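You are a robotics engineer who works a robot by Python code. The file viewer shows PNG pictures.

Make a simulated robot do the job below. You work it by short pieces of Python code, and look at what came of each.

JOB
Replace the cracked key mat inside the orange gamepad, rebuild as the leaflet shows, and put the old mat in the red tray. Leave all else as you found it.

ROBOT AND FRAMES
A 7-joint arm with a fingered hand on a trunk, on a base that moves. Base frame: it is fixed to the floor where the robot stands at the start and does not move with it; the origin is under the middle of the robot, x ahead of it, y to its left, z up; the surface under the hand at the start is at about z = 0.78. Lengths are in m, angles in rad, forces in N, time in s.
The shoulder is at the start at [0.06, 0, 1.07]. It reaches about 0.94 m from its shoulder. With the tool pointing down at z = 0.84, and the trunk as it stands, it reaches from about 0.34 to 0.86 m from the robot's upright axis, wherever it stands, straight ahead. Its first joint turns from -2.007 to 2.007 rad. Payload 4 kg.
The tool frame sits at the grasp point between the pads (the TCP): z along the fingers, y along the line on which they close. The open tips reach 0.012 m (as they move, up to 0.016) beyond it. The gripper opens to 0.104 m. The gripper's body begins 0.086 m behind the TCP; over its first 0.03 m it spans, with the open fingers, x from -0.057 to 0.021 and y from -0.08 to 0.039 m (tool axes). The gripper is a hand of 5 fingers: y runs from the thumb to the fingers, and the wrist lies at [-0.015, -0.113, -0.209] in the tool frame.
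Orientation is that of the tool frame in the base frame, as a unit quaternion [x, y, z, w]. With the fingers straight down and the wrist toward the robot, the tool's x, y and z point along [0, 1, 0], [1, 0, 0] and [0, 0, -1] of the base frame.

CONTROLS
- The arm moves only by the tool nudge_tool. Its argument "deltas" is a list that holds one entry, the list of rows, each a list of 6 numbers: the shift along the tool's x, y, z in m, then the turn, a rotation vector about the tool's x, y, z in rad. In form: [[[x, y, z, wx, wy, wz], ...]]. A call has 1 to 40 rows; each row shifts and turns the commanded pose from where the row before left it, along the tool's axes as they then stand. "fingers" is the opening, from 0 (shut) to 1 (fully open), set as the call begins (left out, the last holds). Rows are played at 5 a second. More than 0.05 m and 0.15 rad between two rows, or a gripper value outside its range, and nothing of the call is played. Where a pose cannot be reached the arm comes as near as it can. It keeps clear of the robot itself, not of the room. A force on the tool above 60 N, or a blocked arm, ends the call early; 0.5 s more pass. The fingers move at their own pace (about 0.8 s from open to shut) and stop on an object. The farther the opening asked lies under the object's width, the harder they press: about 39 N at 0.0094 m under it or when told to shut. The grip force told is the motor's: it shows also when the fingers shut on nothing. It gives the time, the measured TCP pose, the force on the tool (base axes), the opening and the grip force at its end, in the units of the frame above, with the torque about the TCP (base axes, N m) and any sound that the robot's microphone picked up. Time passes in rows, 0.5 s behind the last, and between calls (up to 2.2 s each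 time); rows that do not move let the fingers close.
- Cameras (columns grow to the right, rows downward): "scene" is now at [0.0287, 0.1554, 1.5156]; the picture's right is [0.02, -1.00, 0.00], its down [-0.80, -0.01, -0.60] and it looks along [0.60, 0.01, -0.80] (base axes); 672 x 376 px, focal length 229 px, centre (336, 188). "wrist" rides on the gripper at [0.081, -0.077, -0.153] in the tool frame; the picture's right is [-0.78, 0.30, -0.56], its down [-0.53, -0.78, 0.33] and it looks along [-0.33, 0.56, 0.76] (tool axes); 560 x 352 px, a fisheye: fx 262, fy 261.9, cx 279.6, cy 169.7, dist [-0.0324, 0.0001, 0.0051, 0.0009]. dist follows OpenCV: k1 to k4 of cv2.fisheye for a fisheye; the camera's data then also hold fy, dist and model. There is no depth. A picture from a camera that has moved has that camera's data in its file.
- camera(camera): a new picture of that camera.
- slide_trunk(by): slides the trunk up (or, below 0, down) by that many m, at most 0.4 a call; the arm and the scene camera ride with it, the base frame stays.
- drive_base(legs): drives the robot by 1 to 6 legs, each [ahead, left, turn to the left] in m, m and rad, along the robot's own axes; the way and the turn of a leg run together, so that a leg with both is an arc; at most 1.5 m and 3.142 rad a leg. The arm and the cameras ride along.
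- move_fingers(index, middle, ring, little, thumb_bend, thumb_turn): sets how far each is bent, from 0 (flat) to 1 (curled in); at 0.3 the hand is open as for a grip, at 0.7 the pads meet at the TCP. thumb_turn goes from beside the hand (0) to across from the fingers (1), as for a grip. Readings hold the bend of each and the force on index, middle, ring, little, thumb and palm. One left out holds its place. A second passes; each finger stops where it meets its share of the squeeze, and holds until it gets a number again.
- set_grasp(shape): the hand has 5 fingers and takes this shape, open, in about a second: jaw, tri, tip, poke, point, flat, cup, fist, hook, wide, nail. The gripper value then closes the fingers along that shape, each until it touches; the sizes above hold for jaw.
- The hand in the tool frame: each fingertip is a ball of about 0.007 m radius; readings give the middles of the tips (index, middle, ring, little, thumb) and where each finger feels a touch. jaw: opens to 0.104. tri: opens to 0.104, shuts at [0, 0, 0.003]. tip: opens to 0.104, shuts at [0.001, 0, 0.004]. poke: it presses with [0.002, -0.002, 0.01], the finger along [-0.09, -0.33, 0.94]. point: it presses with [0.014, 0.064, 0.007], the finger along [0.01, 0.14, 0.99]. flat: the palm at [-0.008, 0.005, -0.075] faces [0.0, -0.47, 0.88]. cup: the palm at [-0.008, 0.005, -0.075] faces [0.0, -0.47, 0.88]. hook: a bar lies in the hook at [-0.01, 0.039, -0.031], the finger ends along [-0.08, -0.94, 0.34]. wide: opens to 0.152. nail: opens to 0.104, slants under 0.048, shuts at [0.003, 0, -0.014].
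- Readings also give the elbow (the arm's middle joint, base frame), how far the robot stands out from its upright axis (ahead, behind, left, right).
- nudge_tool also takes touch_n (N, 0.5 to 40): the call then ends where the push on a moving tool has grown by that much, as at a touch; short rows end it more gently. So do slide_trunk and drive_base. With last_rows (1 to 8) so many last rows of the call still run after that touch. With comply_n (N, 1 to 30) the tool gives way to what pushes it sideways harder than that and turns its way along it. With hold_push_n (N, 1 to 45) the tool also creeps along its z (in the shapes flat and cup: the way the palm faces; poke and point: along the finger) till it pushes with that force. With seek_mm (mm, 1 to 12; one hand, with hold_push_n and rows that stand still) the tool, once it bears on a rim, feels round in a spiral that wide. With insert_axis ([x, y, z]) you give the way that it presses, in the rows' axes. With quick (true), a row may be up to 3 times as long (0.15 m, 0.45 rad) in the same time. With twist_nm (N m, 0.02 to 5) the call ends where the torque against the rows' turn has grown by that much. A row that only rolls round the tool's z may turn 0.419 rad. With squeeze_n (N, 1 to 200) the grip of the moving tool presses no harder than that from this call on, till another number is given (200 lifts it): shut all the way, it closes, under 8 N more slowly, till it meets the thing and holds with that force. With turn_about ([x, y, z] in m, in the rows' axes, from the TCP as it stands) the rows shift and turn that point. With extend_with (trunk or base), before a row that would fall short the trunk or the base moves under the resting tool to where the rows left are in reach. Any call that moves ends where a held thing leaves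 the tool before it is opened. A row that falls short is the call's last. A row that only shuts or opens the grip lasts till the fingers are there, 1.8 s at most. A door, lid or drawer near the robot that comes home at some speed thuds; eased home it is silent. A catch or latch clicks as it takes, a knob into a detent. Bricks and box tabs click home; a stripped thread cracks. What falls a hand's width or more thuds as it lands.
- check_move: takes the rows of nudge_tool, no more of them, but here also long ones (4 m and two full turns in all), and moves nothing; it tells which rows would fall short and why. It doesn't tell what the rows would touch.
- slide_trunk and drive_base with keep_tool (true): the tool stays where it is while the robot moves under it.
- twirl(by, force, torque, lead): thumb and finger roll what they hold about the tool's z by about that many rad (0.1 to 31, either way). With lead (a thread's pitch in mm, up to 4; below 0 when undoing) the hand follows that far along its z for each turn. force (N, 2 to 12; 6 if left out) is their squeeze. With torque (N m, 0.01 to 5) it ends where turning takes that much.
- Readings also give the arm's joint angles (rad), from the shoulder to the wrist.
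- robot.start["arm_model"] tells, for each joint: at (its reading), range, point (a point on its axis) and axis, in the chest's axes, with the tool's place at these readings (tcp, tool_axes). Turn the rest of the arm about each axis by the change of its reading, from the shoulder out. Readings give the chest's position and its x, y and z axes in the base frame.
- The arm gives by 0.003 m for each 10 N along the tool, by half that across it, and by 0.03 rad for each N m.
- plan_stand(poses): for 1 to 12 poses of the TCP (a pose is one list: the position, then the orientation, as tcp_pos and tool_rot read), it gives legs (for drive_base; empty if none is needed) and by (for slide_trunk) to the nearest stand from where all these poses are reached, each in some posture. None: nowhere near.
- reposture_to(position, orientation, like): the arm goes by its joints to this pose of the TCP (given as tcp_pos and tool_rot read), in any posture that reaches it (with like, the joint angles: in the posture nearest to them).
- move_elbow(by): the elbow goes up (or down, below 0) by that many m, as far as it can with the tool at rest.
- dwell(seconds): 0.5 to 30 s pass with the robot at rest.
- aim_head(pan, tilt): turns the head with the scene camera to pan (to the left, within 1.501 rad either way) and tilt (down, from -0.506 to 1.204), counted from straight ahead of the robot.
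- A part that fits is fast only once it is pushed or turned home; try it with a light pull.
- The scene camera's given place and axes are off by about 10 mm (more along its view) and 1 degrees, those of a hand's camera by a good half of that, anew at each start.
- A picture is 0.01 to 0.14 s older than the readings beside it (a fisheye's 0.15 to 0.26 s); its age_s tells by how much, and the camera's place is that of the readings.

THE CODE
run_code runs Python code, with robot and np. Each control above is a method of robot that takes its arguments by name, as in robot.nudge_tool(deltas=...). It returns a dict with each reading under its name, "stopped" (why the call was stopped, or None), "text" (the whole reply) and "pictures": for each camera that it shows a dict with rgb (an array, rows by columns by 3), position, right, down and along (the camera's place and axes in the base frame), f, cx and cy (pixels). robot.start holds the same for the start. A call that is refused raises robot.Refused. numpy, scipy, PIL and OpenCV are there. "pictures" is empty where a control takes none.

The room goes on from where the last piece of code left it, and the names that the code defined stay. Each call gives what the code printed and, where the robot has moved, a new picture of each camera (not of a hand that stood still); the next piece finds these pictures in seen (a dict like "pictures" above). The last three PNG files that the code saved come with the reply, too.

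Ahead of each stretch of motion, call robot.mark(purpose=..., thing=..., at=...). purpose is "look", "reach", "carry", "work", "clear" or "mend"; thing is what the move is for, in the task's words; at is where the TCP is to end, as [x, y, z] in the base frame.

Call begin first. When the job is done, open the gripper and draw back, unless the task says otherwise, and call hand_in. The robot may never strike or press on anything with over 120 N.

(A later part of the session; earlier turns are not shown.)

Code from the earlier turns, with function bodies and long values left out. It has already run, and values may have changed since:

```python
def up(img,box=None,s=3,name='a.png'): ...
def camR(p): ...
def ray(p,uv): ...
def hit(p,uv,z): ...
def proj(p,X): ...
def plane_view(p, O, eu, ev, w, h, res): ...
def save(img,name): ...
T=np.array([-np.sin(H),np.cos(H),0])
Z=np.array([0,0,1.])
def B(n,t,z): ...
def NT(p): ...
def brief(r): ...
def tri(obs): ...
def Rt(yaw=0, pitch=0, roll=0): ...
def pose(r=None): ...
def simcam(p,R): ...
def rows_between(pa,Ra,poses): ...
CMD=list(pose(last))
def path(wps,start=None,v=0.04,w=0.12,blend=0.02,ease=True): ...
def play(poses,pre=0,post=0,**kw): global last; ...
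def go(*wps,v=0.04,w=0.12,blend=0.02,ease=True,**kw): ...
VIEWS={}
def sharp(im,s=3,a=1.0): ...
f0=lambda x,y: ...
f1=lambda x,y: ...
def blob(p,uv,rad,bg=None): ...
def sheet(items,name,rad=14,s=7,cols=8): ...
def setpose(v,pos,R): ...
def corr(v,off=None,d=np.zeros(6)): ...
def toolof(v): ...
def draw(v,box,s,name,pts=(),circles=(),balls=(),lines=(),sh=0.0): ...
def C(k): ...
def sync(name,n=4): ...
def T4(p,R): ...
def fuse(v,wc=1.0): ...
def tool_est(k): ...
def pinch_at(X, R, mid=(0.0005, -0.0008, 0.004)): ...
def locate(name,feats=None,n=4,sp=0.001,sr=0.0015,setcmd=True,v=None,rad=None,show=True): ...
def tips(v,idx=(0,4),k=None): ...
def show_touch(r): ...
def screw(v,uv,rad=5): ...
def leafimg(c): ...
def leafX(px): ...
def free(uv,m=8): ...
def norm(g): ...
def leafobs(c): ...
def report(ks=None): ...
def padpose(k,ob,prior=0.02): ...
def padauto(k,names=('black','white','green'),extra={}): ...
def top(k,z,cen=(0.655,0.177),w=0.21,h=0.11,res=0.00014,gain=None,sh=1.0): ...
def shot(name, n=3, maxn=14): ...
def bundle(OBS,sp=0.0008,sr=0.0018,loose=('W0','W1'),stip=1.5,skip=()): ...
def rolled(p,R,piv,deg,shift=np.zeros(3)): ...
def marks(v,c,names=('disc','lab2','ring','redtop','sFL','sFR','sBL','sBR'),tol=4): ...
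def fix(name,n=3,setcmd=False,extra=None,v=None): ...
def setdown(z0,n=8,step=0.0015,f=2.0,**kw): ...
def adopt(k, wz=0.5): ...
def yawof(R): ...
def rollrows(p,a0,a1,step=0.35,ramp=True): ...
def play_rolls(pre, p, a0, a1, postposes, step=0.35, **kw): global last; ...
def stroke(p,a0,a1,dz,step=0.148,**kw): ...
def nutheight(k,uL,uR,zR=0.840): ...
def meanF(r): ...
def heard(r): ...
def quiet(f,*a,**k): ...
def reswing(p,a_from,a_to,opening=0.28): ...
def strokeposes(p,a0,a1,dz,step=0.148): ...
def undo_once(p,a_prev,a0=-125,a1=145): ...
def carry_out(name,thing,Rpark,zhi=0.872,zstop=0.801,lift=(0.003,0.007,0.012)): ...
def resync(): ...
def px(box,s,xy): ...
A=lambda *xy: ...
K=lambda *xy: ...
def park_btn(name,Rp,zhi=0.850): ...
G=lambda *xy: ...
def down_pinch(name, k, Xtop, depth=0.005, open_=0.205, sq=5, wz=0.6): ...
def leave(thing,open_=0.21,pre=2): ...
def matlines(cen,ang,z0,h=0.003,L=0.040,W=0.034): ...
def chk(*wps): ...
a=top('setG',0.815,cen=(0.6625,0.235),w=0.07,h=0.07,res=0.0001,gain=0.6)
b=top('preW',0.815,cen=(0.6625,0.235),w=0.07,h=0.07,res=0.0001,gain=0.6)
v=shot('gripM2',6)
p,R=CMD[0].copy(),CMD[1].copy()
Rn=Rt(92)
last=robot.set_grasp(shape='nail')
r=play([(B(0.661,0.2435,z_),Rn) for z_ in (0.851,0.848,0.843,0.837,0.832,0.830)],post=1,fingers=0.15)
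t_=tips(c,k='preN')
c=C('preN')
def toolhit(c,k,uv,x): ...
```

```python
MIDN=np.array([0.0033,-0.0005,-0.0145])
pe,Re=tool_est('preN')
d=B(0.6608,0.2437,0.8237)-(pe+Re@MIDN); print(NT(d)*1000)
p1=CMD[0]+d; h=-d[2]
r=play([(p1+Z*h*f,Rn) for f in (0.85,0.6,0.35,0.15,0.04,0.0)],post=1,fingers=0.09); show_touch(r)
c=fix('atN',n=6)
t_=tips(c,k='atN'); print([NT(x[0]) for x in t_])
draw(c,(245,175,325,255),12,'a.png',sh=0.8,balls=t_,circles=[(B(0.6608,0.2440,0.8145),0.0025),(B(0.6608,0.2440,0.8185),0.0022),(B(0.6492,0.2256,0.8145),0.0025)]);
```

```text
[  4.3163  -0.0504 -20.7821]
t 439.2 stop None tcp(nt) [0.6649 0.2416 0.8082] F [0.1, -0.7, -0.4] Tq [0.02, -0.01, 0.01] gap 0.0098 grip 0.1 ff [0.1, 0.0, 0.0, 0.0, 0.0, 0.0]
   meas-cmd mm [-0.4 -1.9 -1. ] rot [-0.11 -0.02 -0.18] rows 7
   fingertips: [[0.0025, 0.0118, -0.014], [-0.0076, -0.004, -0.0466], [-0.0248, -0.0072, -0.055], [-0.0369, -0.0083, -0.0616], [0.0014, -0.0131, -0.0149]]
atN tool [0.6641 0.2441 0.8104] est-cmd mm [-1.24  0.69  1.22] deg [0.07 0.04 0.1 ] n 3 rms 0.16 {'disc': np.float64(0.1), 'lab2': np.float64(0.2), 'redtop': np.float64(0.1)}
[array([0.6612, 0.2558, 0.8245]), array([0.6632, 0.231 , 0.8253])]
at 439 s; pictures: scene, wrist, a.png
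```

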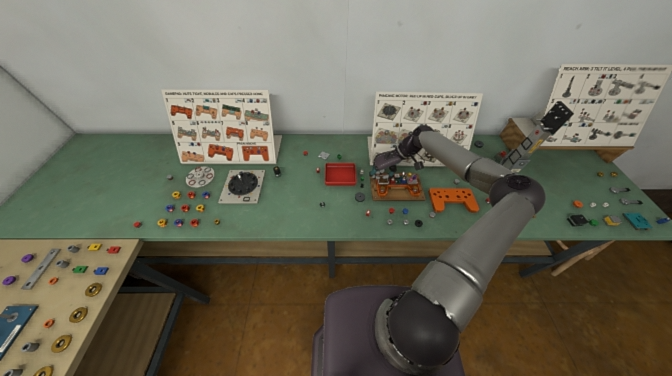

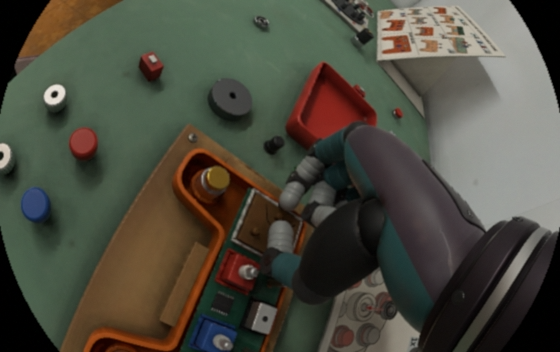

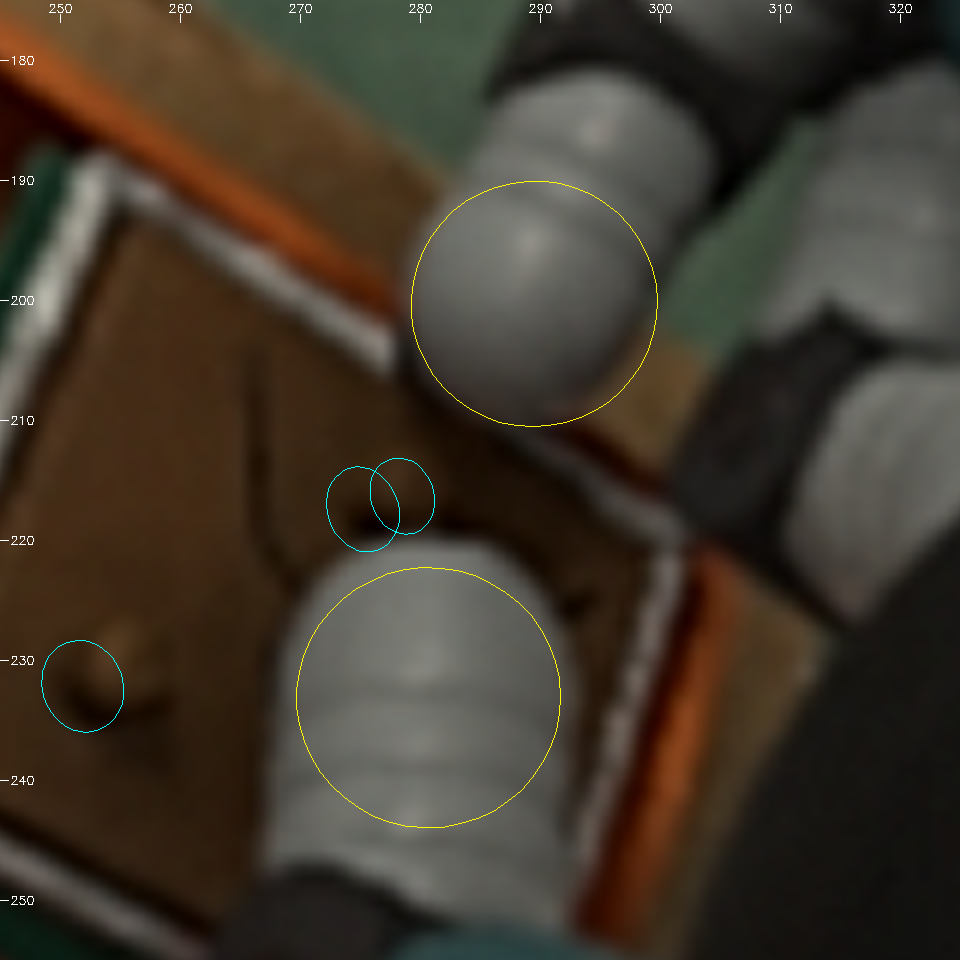

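```python
p=CMD[0]+B(0.0005,-0.0011,-0.0012)
r=play([(p,Rn)],post=5,hold_push_n=3); show_touch(r)
print(r['text'].split('\n')[-3:])
c=fix('pressN',n=4)
t_=tips(c,k='pressN'); print([NT(x[0]) for x in t_])
draw(c,(245,175,325,255),12,'a.png',sh=0.8);
```

```text
t 440.9 stop None tcp(nt) [0.6643 0.241  0.8077] F [-1.6, 0.9, 3.7] Tq [0.01, 0.03, -0.01] gap 0.0093 grip 0.1 ff [3.9, 0.0, 0.0, 0.0, 0.0, 0.1]
   meas-cmd mm [-1.5 -1.3 -0.3] rot [-0.11 -0.02 -0.18] rows 6
   > mean force: [-1.12, 0.39, 4.0]
   > touch: [[0.007, 0.0077, -0.0059], -, -, -, -]
   fingertips: [[0.0025, 0.012, -0.0136], [-0.0076, -0.004, -0.0466], [-0.0248, -0.0072, -0.055], [-0.0369, -0.0083, -0.0616], [0.0014, -0.0131, -0.0149]]
   touch: [[0.007, 0.0077, -0.0059], -, -, -, -]
['chest position: [-0.0097, 0.2789, 1.0666]', 'chest axes: [[0.9697, 0.2441, -0.0015], [-0.2441, 0.9697, 0.0002], [0.0015, 0.0002, 1.0]]', 'head pan, tilt: [0.017, 0.92]']
pressN tool [0.6642 0.2435 0.8092] est-cmd mm [-1.64  1.12  1.17] deg [0.09 0.03 0.1 ] n 3 rms 0.15 {'disc': np.float64(0.1), 'lab2': np.float64(0.2), 'redtop': np.float64(0.1)}
[array([0.6612, 0.2554, 0.8228]), array([0.6633, 0.2303, 0.8241])]
at 441 s; pictures: scene, wrist, a.png
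```

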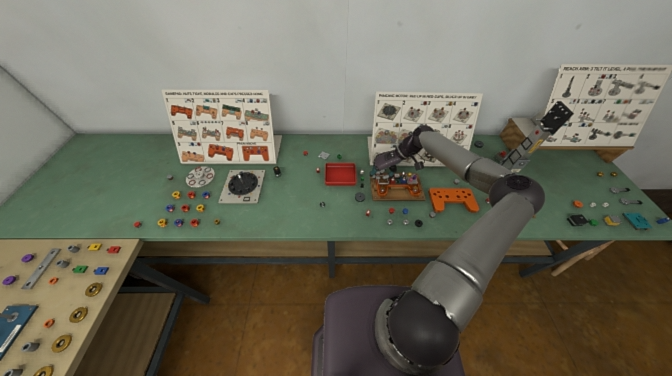

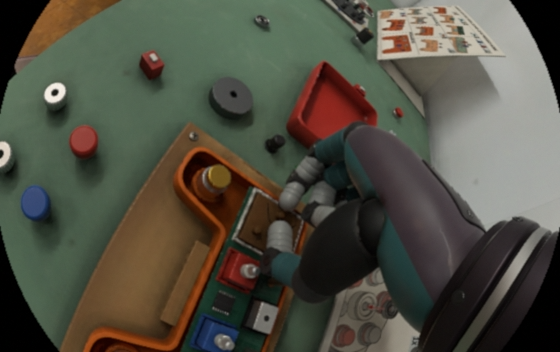

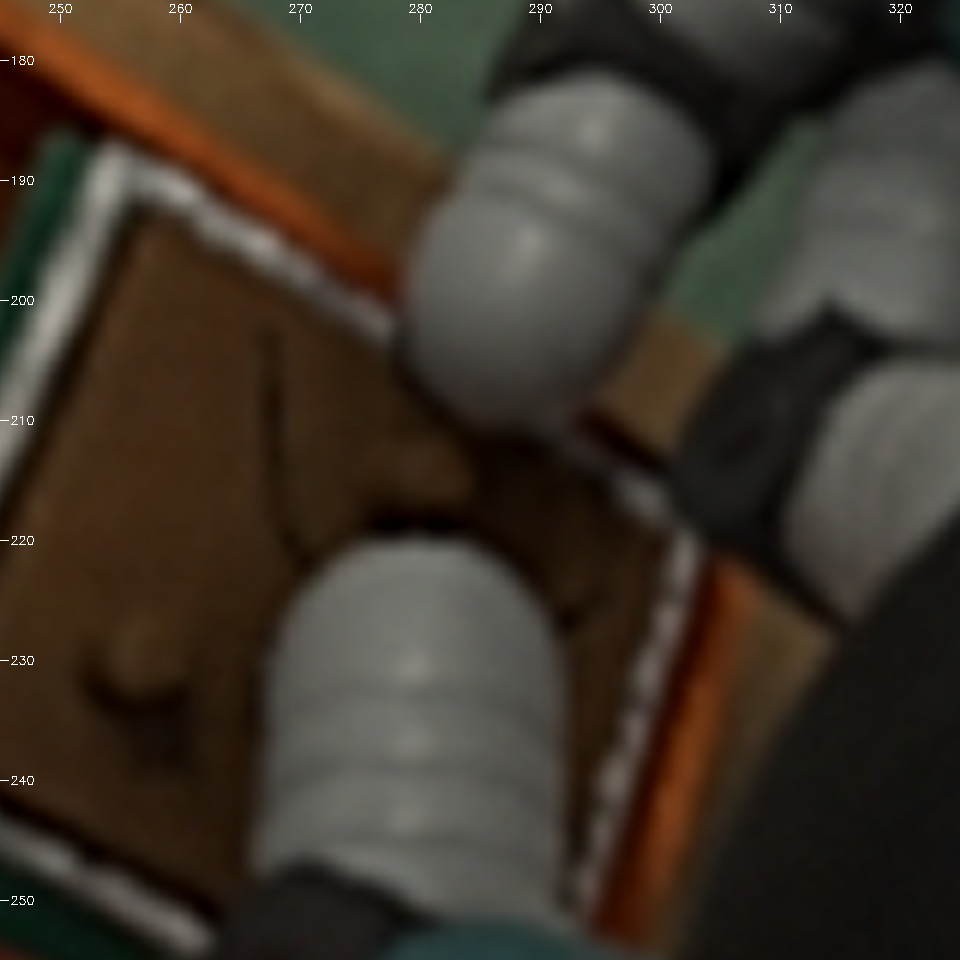

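```python
r=play([],post=5,fingers=0.0,squeeze_n=5,hold_push_n=3); show_touch(r)
c=fix('gripN',n=4)
t_=tips(c,k='gripN'); print([NT(x[0]) for x in t_])
draw(c,(245,175,325,255),12,'a.png',sh=0.8);
```

```text
t 442.8 stop None tcp(nt) [0.6647 0.2421 0.807 ] F [-0.1, 3.1, 4.3] Tq [-0.07, 0.01, -0.04] gap 0.0023 grip 4.7 ff [6.2, 0.0, 0.0, 0.0, 3.1, 0.1]
   meas-cmd mm [-1.2 -0.3 -1. ] rot [-0.1  -0.13 -0.18] rows 5
   > mean force: [-0.05, 2.97, 2.75]
   > touch: [[0.0042, 0.0031, -0.0091], -, -, -, [0.0037, -0.0029, -0.0105]]
   fingertips: [[0.0044, 0.0072, -0.014], [-0.0083, -0.0033, -0.057], [-0.0254, -0.0054, -0.0632], [-0.0363, -0.0067, -0.0698], [0.0031, -0.0089, -0.0158]]
   touch: [[0.0042, 0.0031, -0.0091], -, -, -, [0.0037, -0.0029, -0.0105]]
gripN tool [0.6645 0.2444 0.8094] est-cmd mm [-1.35  2.05  1.39] deg [ 0.1  -0.02  0.11] n 3 rms 0.21 {'disc': np.float64(0.1), 'lab2': np.float64(0.2), 'redtop': np.float64(0.3)}
[array([0.6598, 0.2514, 0.8234]), array([0.6617, 0.2354, 0.8252])]
at 443 s; pictures: scene, wrist, a.png
```

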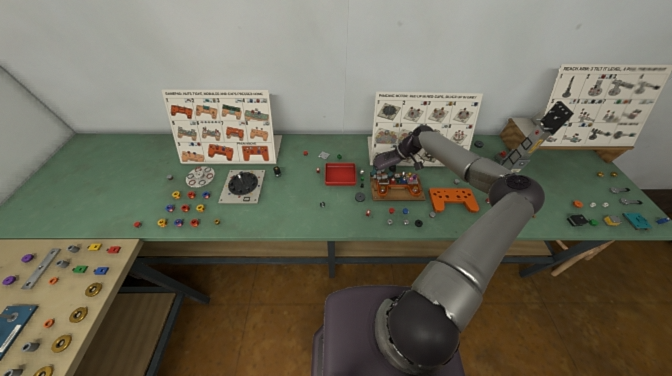

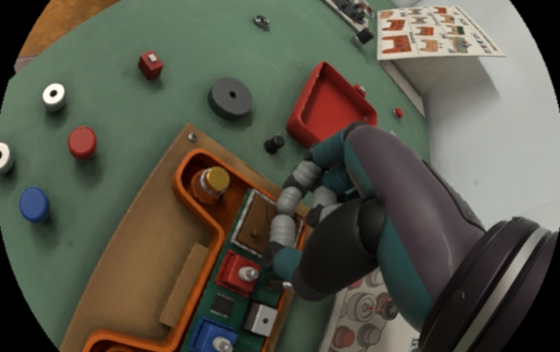

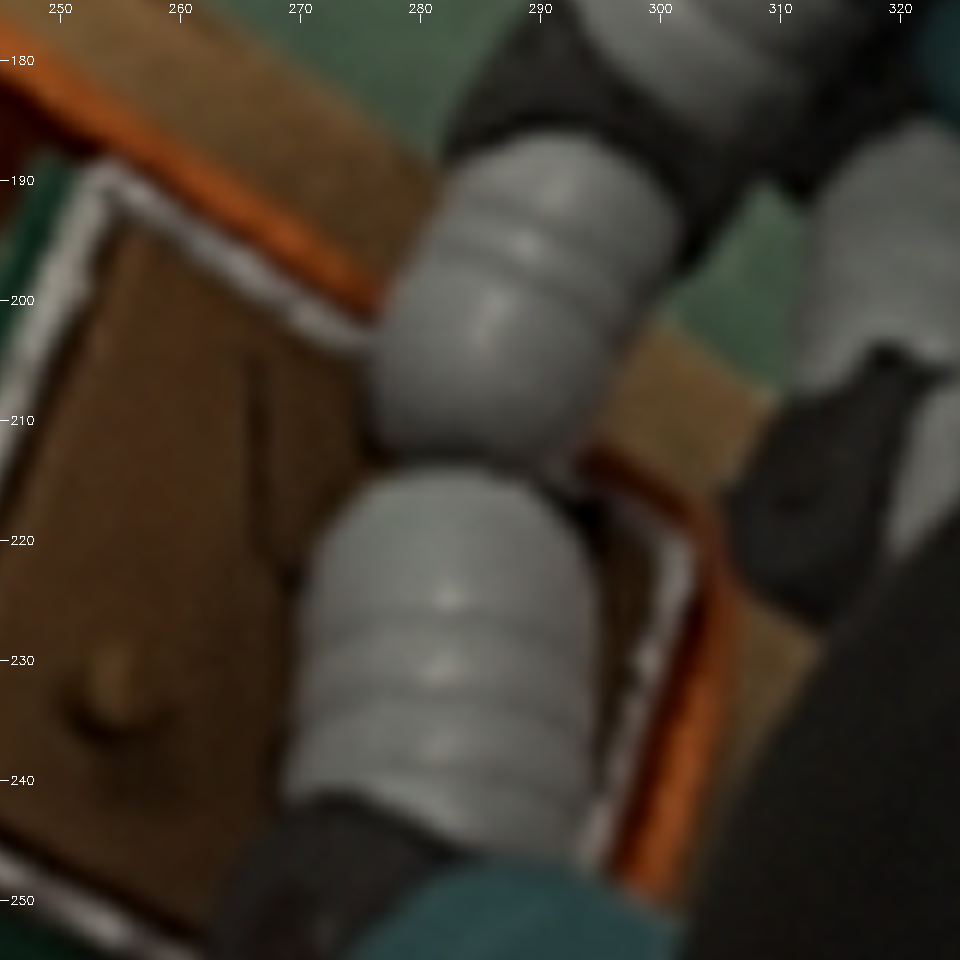

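```python
p=CMD[0].copy(); p[2]=0.8068; p=p+T*0.0015; CMD[0][2]=0.8062
robot.mark(purpose='carry',thing='cracked key mat',at=list(B(0.70,0.41,0.778)))
r=play([(p+Z*h,Rn) for h in (0.0005,0.003,0.007,0.012)],post=1); show_touch(r)
c=fix('upN',n=4)
draw(c,(205,160,325,280),8,'a.png',sh=0.8);
```

```text
t 444.2 stop None tcp(nt) [0.6637 0.2412 0.8189] F [0.5, 0.6, -1.5] Tq [-0.01, -0.03, -0.01] gap 0.001 grip 5.1 ff [3.5, 0.1, 0.0, 0.0, 3.8, 0.0]
   meas-cmd mm [-2.1 -2.7  0.1] rot [-0.1  -0.13 -0.18] rows 5
   > touch: [[0.0041, 0.0013, -0.0084], -, -, -, [0.0047, -0.0035, -0.0092]]
   fingertips: [[0.004, 0.0065, -0.0144], [-0.0083, -0.0033, -0.057], [-0.0247, -0.0049, -0.0649], [-0.0363, -0.0067, -0.0698], [0.0031, -0.0089, -0.0158]]
   touch: [[0.0041, 0.0013, -0.0084], -, -, -, [0.0047, -0.0035, -0.0092]]
upN tool [0.664  0.2443 0.8193] est-cmd mm [-1.84  0.42  0.47] deg [0.1  0.04 0.01] n 3 rms 0.21 {'disc': np.float64(0.2), 'lab2': np.float64(0.2)}
at 444 s; pictures: scene, wrist, a.png
```

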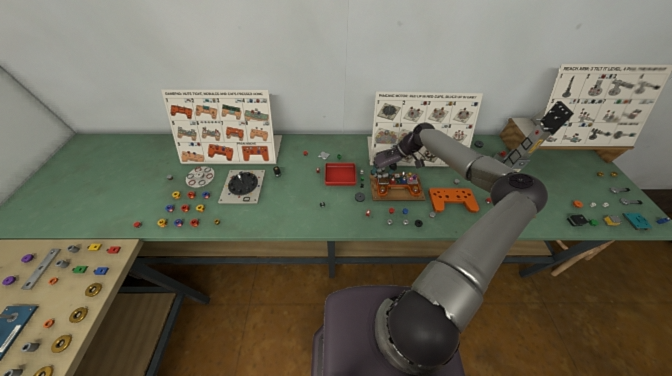

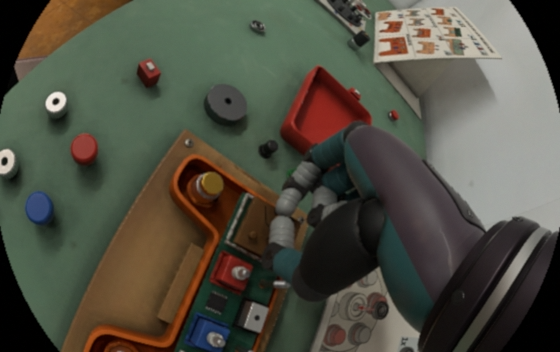

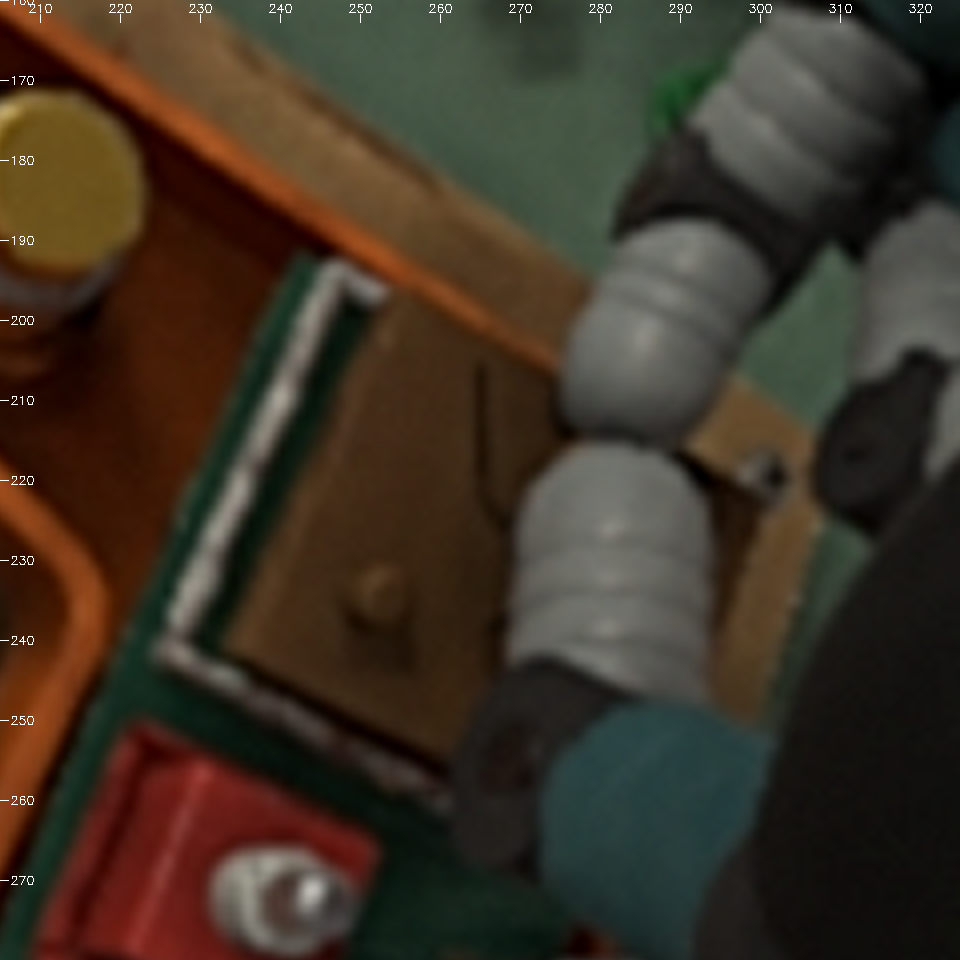

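```python
p=CMD[0].copy(); Rt45=Rt(45)
tp=B(0.705,0.408,0.7875)
robot.mark(purpose='carry',thing='cracked key mat',at=list(tp-Z*0.007))
r=go((p+Z*0.014,Rn),(B(0.69,0.36,0.835),Rt(58)),(B(0.705,0.408,0.825),Rt45),(tp,Rt45),v=0.025,w=0.11,blend=0.012,post=1); show_touch(r)
c=fix('trayA',n=3)
up(VIEWS['trayA']['rgb'],(140,100,400,330),4.5,'a.png')
```

```text
t 447.5 stop None tcp(nt) [0.7037 0.4063 0.7878] F [0.2, -0.4, 0.1] Tq [-0.01, 0.0, 0.05] gap 0.0009 grip 4.8 ff [3.3, 0.1, 0.0, 0.1, 3.5, 0.1]
   meas-cmd mm [-1.3 -1.7  0.3] rot [ 0.19 -0.17 -0.12] rows 13
   > touch: [[0.0041, 0.001, -0.0091], -, -, -, [0.0045, -0.0031, -0.009]]
   fingertips: [[0.004, 0.0065, -0.0144], [-0.0083, -0.0033, -0.057], [-0.0247, -0.0049, -0.0649], [-0.0363, -0.0067, -0.0698], [0.0031, -0.0089, -0.0158]]
   touch: [[0.0041, 0.001, -0.0091], -, -, -, [0.0045, -0.0031, -0.009]]
trayA tool [0.7043 0.4071 0.7876] est-cmd mm [-0.68 -0.91  0.13] deg [-0.13  0.01  0.07] n 1 rms 0.04 {'redtop': np.float64(0.0)}
at 448 s; pictures: scene, wrist, a.png
```

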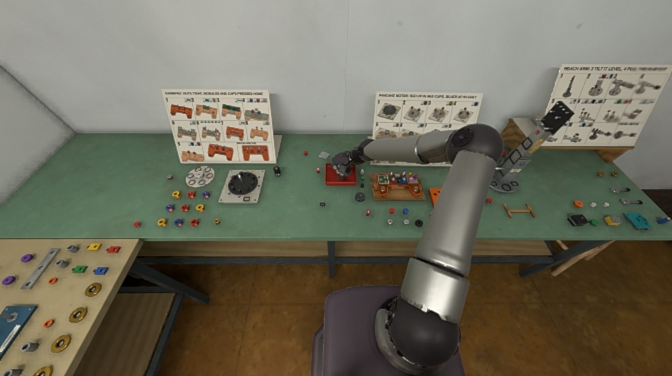

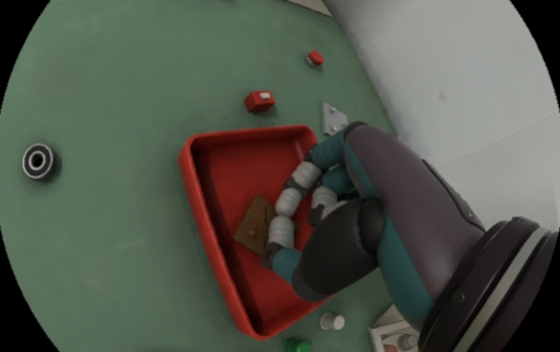

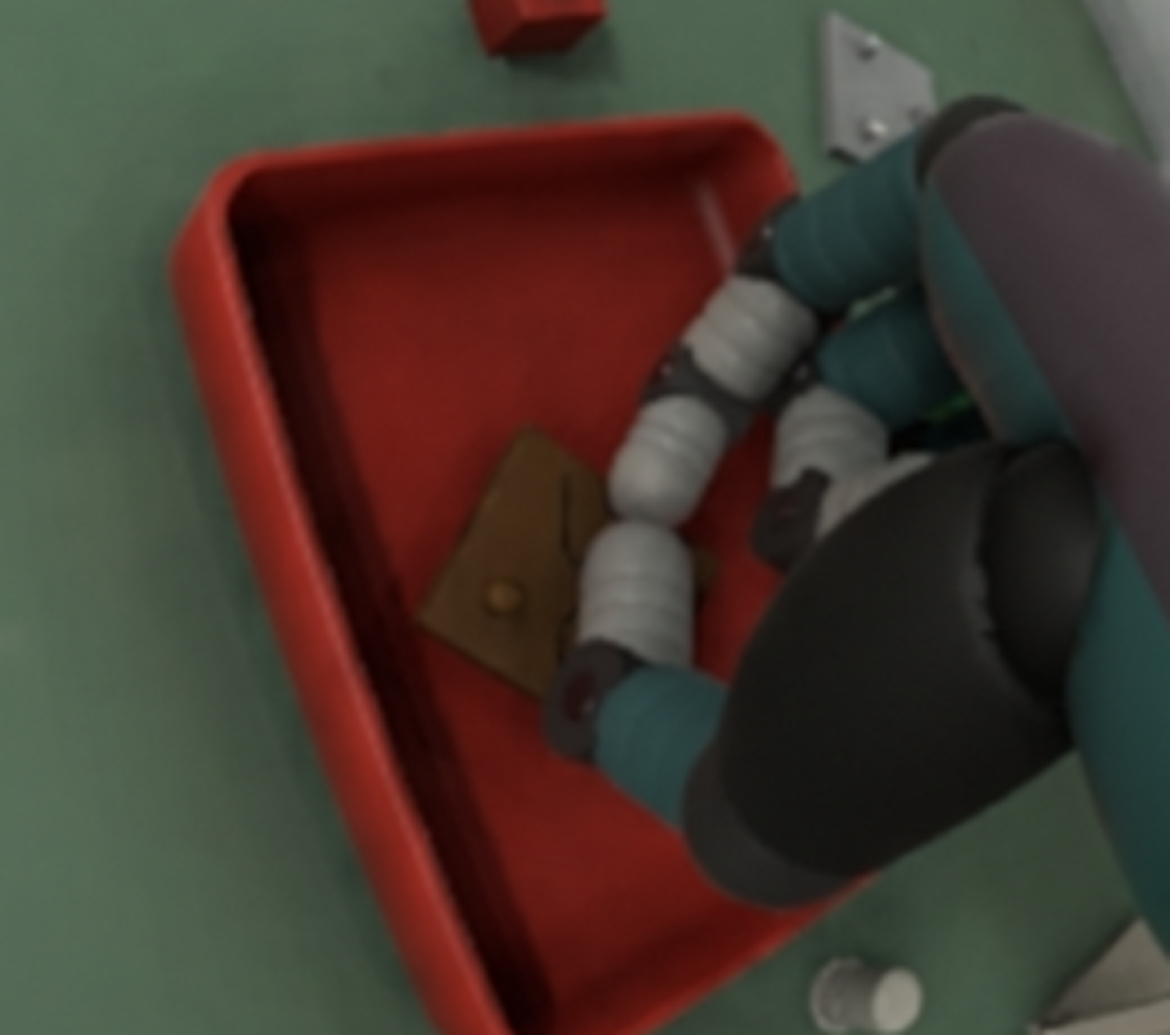

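```python
r=setdown(0,n=8,step=0.0013,f=1.5); show_touch(r)
p,R=CMD[0].copy(),CMD[1].copy()
robot.mark(purpose='clear',thing='cracked key mat',at=list(p+Z*0.03))
r=play([(p+Z*h,R) for h in (0.002,0.008,0.018)],pre=2,fingers=0.13)
Rq=Rt(-28); pq,_=pinch_at(B(0.8326,0.4773,0.7843+0.008),Rq,MIDN)
robot.mark(purpose='reach',thing='new key mat',at=list(pq))
r=go((p+Z*0.045,Rt(38)),(pq+Z*0.04,Rq),(pq+Z*0.016,Rq),v=0.03,w=0.14,blend=0.012,post=1); show_touch(r)
c=fix('preQ',n=6)
L_,pg=matlines((0.8247,0.4815),-28,0.7803,h=0.004)
draw(c,(215,165,335,285),9,'a.png',sh=0.8,lines=L_[:1],circles=[(x,0.0025) for x in pg])
print(r['joint angles'])
```

```text
t 449.2 stop stopped in row 6: the force on the tool changed by as much as was asked; the commanded pose now lies on the row's line, as far along as the tool got tcp(nt) [0.7033 0.4059 0.7837] F [-0.3, 0.9, 0.0] Tq [-0.03, 0.05, -0.01] gap 0.0004 grip 5.2 ff [3.4, 0.0, 0.0, 0.0, 3.4, 0.1]
   meas-cmd mm [0. 0. 0.] rot [ 0.19 -0.17 -0.12] rows 8
   > touch: [[0.0044, 0.0009, -0.0085], -, -, -, [0.0031, -0.004, -0.0078]]
   > stopped in row 6: the force on the tool changed by as much as was asked; the commanded pose now lies on the row's line, as far along as the tool got
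   fingertips: [[0.0045, 0.0061, -0.0129], [-0.0083, -0.0033, -0.057], [-0.0247, -0.0049, -0.0649], [-0.0363, -0.0067, -0.0698], [0.0031, -0.0089, -0.0158]]
   touch: [[0.0044, 0.0009, -0.0085], -, -, -, [0.0031, -0.004, -0.0078]]
t 451.3 stop None tcp(nt) [0.7036 0.4062 0.8004] F [0.2, -0.6, -0.6] Tq [-0.01, -0.03, -0.01] gap 0.0137 grip 0.1 ff [0.1, 0.0, 0.0, 0.0, 0.1, 0.0]
   meas-cmd mm [-1.4 -1.8 -1.3] rot [ 0.19 -0.17 -0.12] rows 5
t 454.2 stop None tcp(nt) [0.8283 0.4723 0.7937] F [-1.0, -0.2, -0.7] Tq [0.0, -0.01, 0.0] gap 0.0137 grip 0.2 ff [0.0, 0.0, 0.0, 0.1, 0.1, 0.0]
   meas-cmd mm [-3.2 -1.8 -0.1] rot [-0.18 -0.14  0.17] rows 13
   fingertips: [[0.0028, 0.0135, -0.0121], [-0.0086, -0.0039, -0.0477], [-0.0252, -0.0077, -0.0562], [-0.0367, -0.0077, -0.0617], [0.003, -0.0154, -0.015]]
preQ tool [0.8285 0.4717 0.7938] est-cmd mm [-2.95 -2.43  0.02] deg [-0.09  0.   -0.06] n 1 rms 0.13 {'redtop': np.float64(0.1)}
[-0.548, 1.316, -0.445, 0.766, -0.157, 0.71, 1.096]
at 454 s; pictures: scene, wrist, a.png
```

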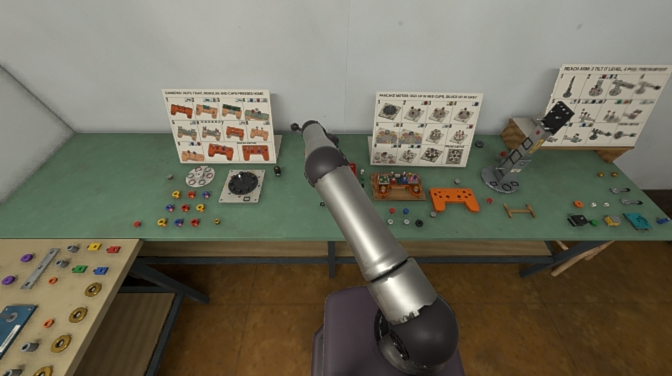

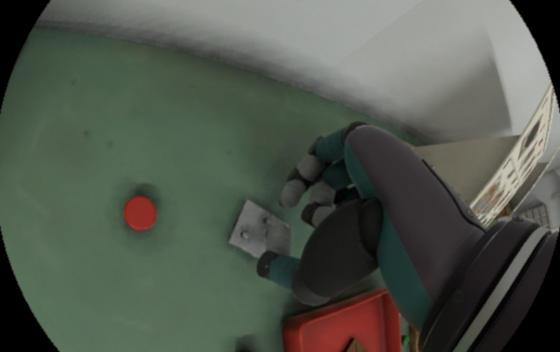

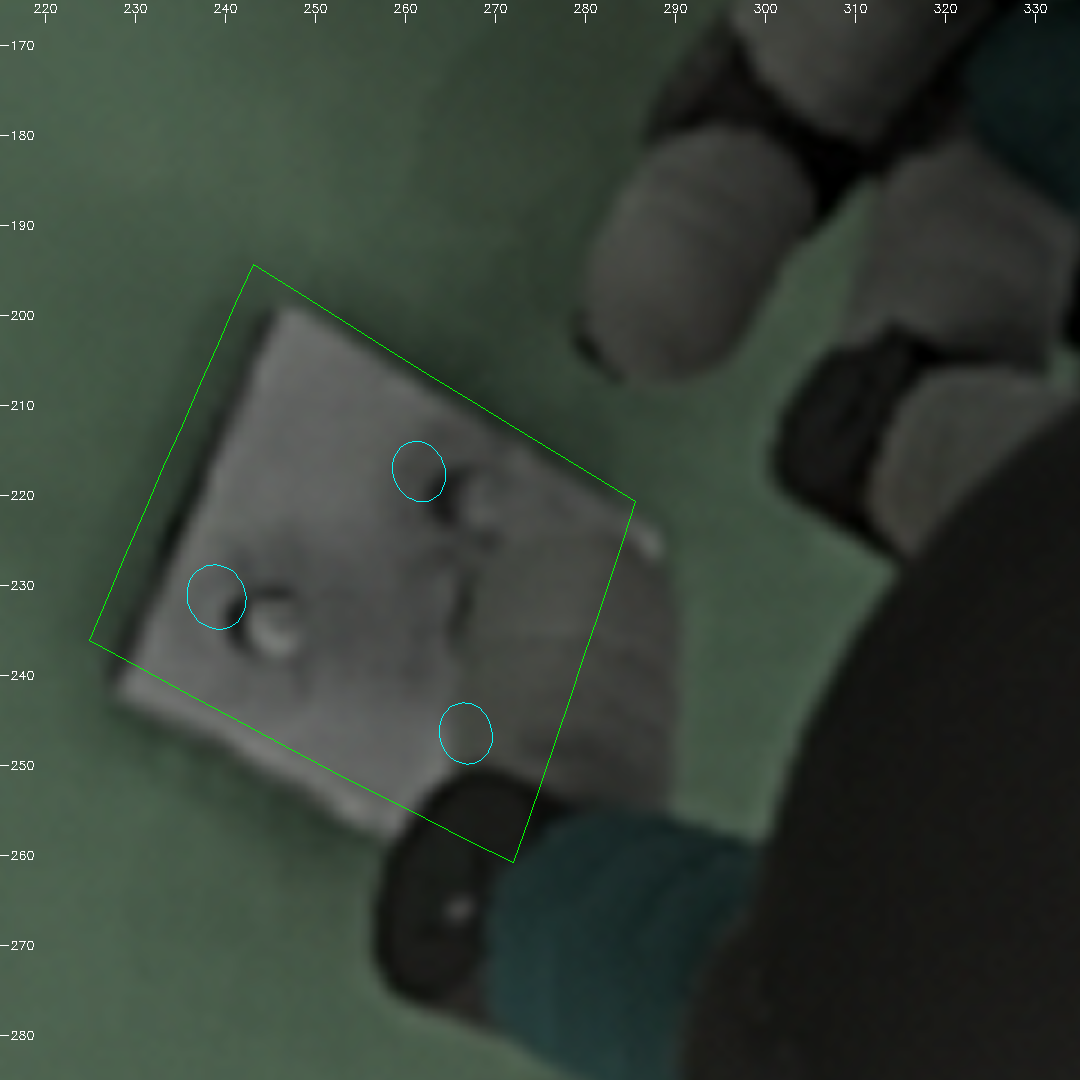

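```python
save(top('preQ',0.7843,cen=(0.821,0.479),w=0.07,h=0.07,res=0.00007,gain=0.7),'a.png')
ims=[]
for k in ['preM','atN','preW','upG']:
    ims.append(top(k,0.8225,cen=(0.660,0.176),w=0.085,h=0.06,res=0.000125,gain=0.6)); print(k,NT(C(k)['position']))
save(np.vstack([np.hstack(ims[:2]),np.hstack(ims[2:])]),'b.png')
```

```text
preM [0.5706 0.203  0.9988]
atN [0.5879 0.1675 0.9615]
preW [0.573  0.2673 0.9974]
upG [0.5424 0.2318 0.9969]
at 454 s; pictures: a.png, b.png
```

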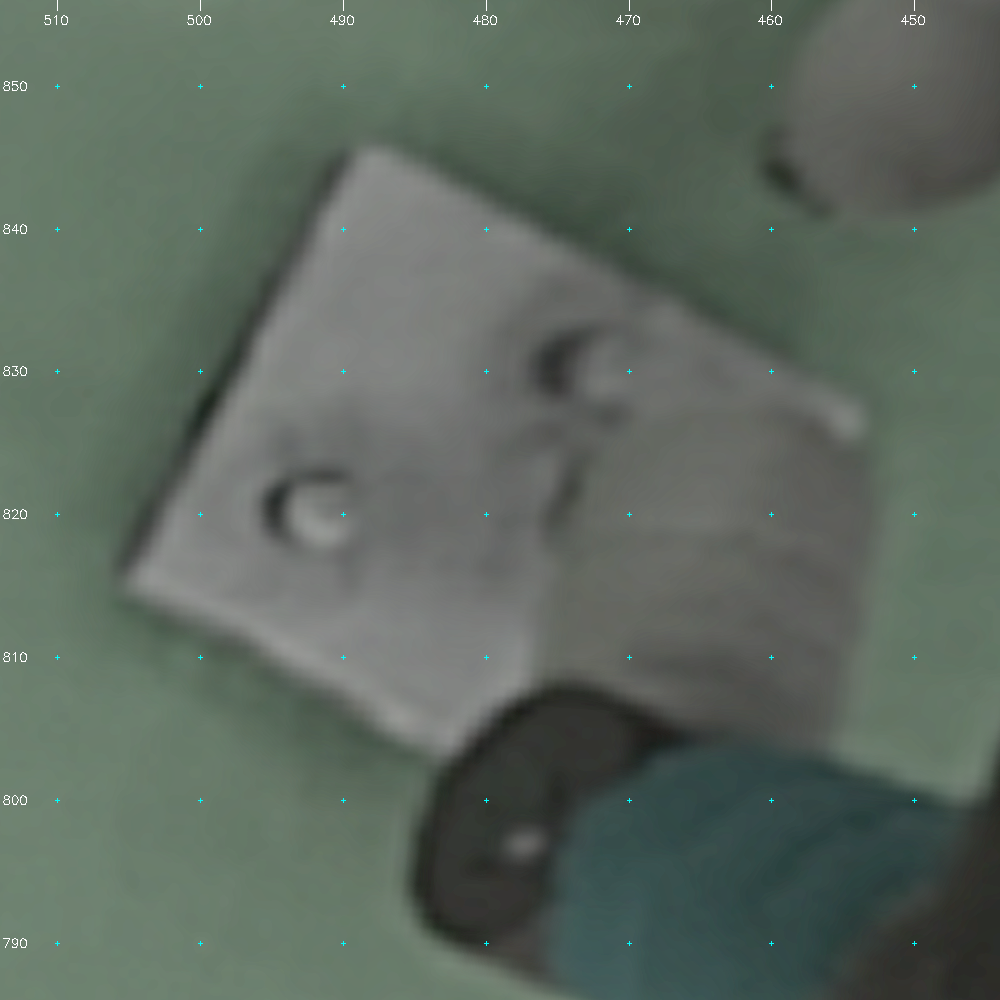

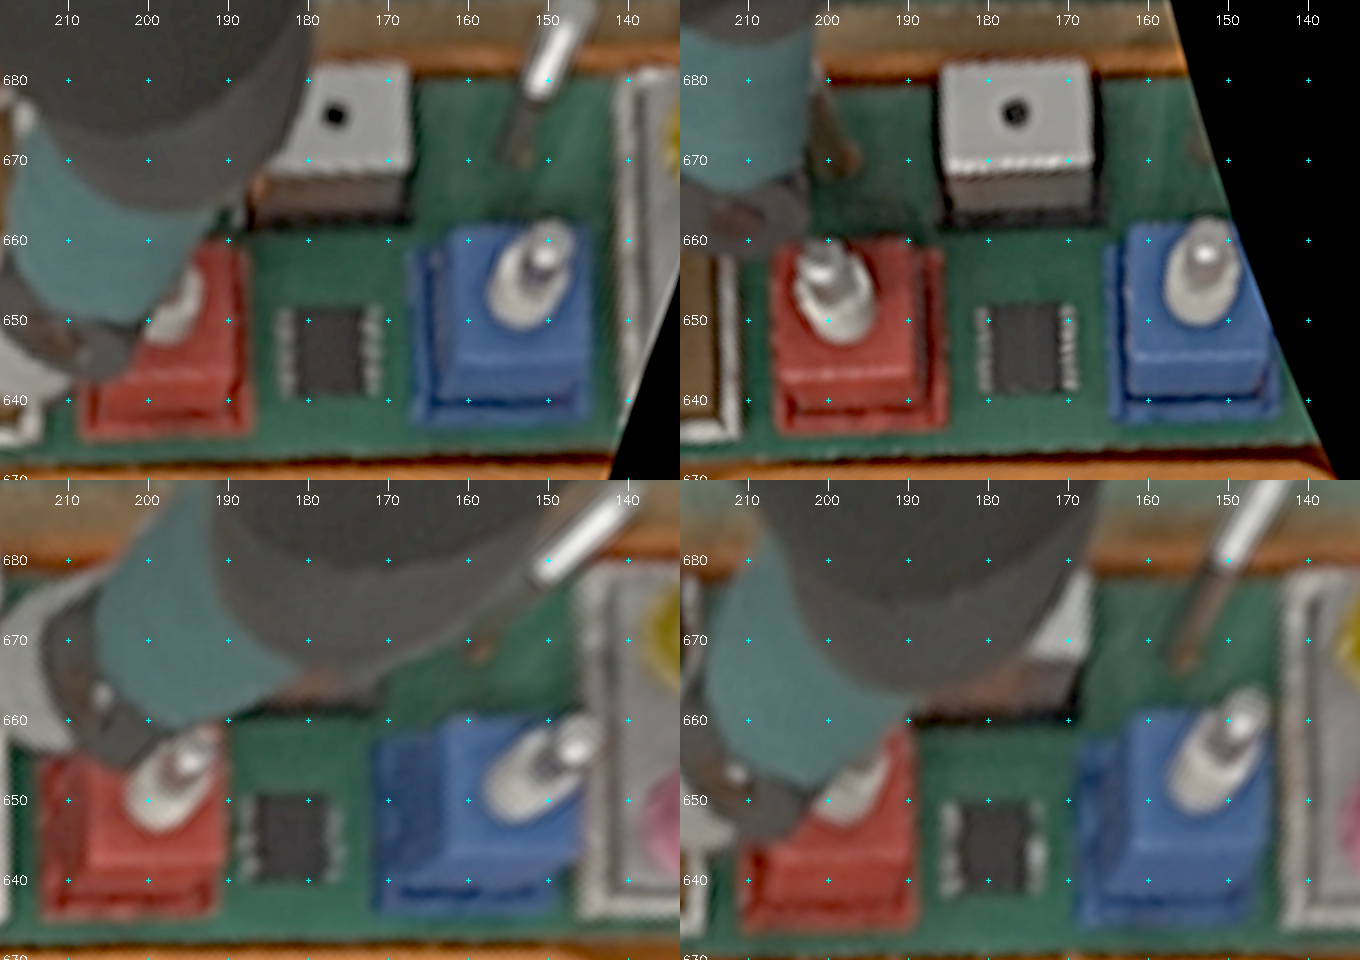

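```python
pe,Re=tool_est('preQ'); NAILP=np.array([0.0037,0.0003,-0.0059])
d=B(0.8293,0.4746,0.7843+0.0018)-(pe+Re@NAILP); print(NT(d)*1000)
p1=CMD[0]+d; h=-d[2]
r=play([(p1+Z*h*f,Rq) for f in (0.8,0.5,0.25,0.08,0.0)],fingers=0.085); show_touch(r)
r=play([],post=6,hold_push_n=3); show_touch(r)
c=fix('pressQ',n=6)
im=draw(c,(235,175,325,265),11,None,sh=0.8); save((255*(im/255.)**0.6).astype(np.uint8),'a.png')
```

```text
[ -1.249   -0.2574 -13.6183]
t 455.8 stop None tcp(nt) [0.829  0.4717 0.7799] F [1.5, 0.1, -0.2] Tq [-0.04, 0.03, 0.01] gap 0.01 grip 0.0 ff [0.0, 0.0, 0.0, 0.0, 0.0, 0.0]
   meas-cmd mm [-1.2 -2.2 -0.3] rot [-0.18 -0.14  0.17] rows 5
   fingertips: [[0.0029, 0.0125, -0.0142], [-0.0086, -0.0039, -0.0477], [-0.0252, -0.0077, -0.0562], [-0.0367, -0.0077, -0.0617], [0.0021, -0.0128, -0.0149]]
t 457.4 stop None tcp(nt) [0.829  0.4709 0.7777] F [0.1, 0.1, 2.8] Tq [0.06, -0.02, -0.02] gap 0.0097 grip 0.1 ff [3.0, 0.0, 0.1, 0.1, 0.0, 0.0]
   meas-cmd mm [-1.2 -3.  -2.5] rot [-0.25 -0.05  0.17] rows 6
   > mean force: [0.19, -0.03, 2.0]
   > touch: [[0.0077, 0.0079, -0.0072], -, -, -, -]
   fingertips: [[0.0029, 0.0107, -0.0144], [-0.0086, -0.0039, -0.0477], [-0.0252, -0.0077, -0.0562], [-0.0367, -0.0077, -0.0617], [0.0031, -0.0122, -0.0158]]
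   touch: [[0.0077, 0.0079, -0.0072], -, -, -, -]
no marks
at 457 s; pictures: scene, wrist, a.png
```

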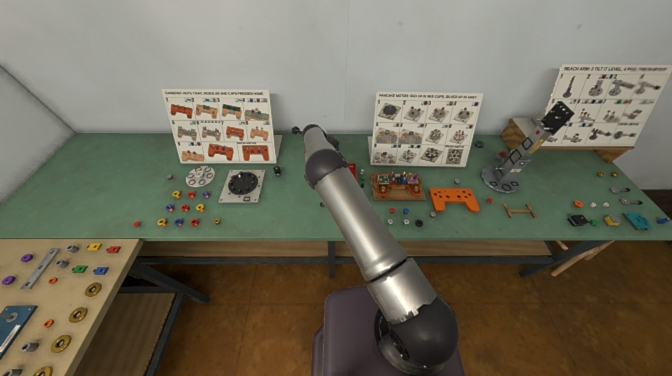

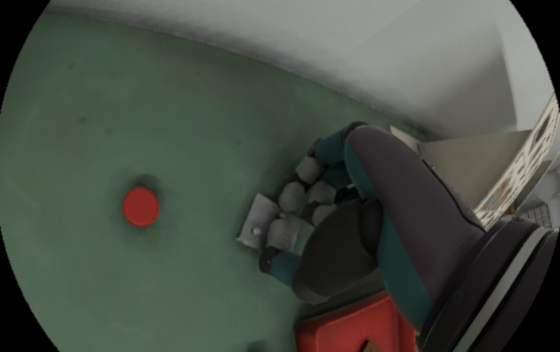

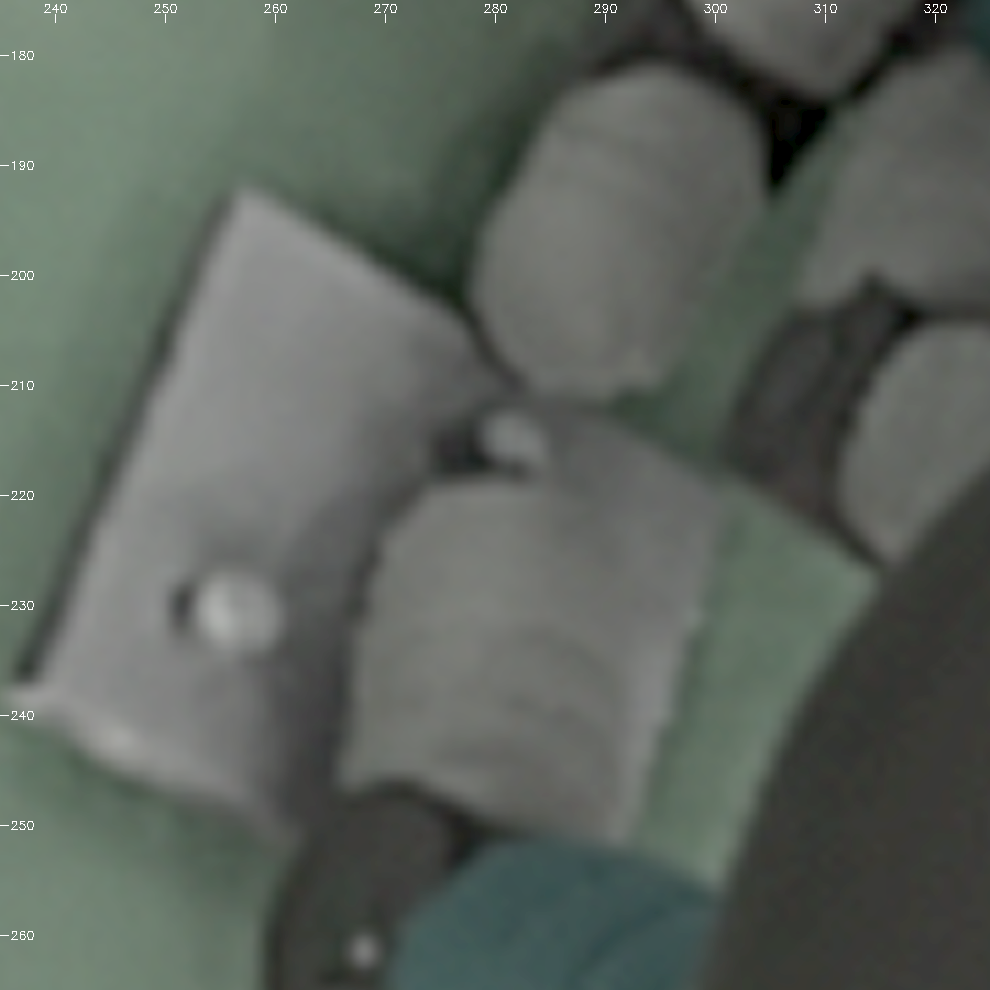

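```python
r=play([],post=5,fingers=0.0,squeeze_n=5,hold_push_n=3.5); show_touch(r)
c=fix('gripQ',n=4)
im1=draw(c,(230,175,320,265),7,None,sh=0.8)
CMD[0][2]=r['tcp_pos'][2]-0.0005; p=CMD[0].copy()
robot.mark(purpose='carry',thing='new key mat',at=list(B(0.664,0.243,0.808)))
r=play([(p+Z*h,Rq) for h in (0.002,0.005,0.010,0.016)],post=1); show_touch(r)
c=fix('upQ',n=4)
im2=draw(c,(230,175,320,265),7,None,sh=0.8)
save((255*(np.hstack([im1,im2])/255.)**0.6).astype(np.uint8),'a.png')
```

```text
t 459.1 stop None tcp(nt) [0.829  0.4707 0.7776] F [0.9, -0.9, 3.2] Tq [0.01, -0.02, 0.0] gap 0.0029 grip 4.6 ff [5.2, 0.1, 0.0, 0.0, 2.4, 0.0]
   meas-cmd mm [-1.2 -3.2 -2.6] rot [-0.27 -0.21  0.17] rows 5
   > mean force: [1.49, -0.92, 3.31]
   > touch: [[0.0049, 0.0041, -0.0099], -, -, -, [0.0045, -0.0036, -0.0102]]
   fingertips: [[0.0041, 0.0067, -0.0147], [-0.0089, -0.0033, -0.055], [-0.025, -0.0056, -0.0627], [-0.0361, -0.0069, -0.068], [0.0027, -0.0076, -0.0163]]
   touch: [[0.0049, 0.0041, -0.0099], -, -, -, [0.0045, -0.0036, -0.0102]]
no marks
t 460.3 stop None tcp(nt) [0.8282 0.4725 0.7908] F [0.3, -0.6, -0.8] Tq [-0.01, 0.01, 0.01] gap 0.0012 grip 2.8 ff [1.7, 0.0, 0.0, 0.0, 1.7, 0.1]
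   meas-cmd mm [-2.1 -1.4 -2.3] rot [-0.18 -0.14  0.17] rows 5
   > touch: [[0.0052, 0.0021, -0.0082], -, -, -, [0.0039, -0.0028, -0.0085]]
   fingertips: [[0.0041, 0.0067, -0.0147], [-0.0084, -0.0039, -0.0536], [-0.0253, -0.0052, -0.0612], [-0.0354, -0.0065, -0.0666], [0.0026, -0.0076, -0.0157]]
   touch: [[0.0052, 0.0021, -0.0082], -, -, -, [0.0039, -0.0028, -0.0085]]
no marks
at 460 s; pictures: scene, wrist, a.png
```

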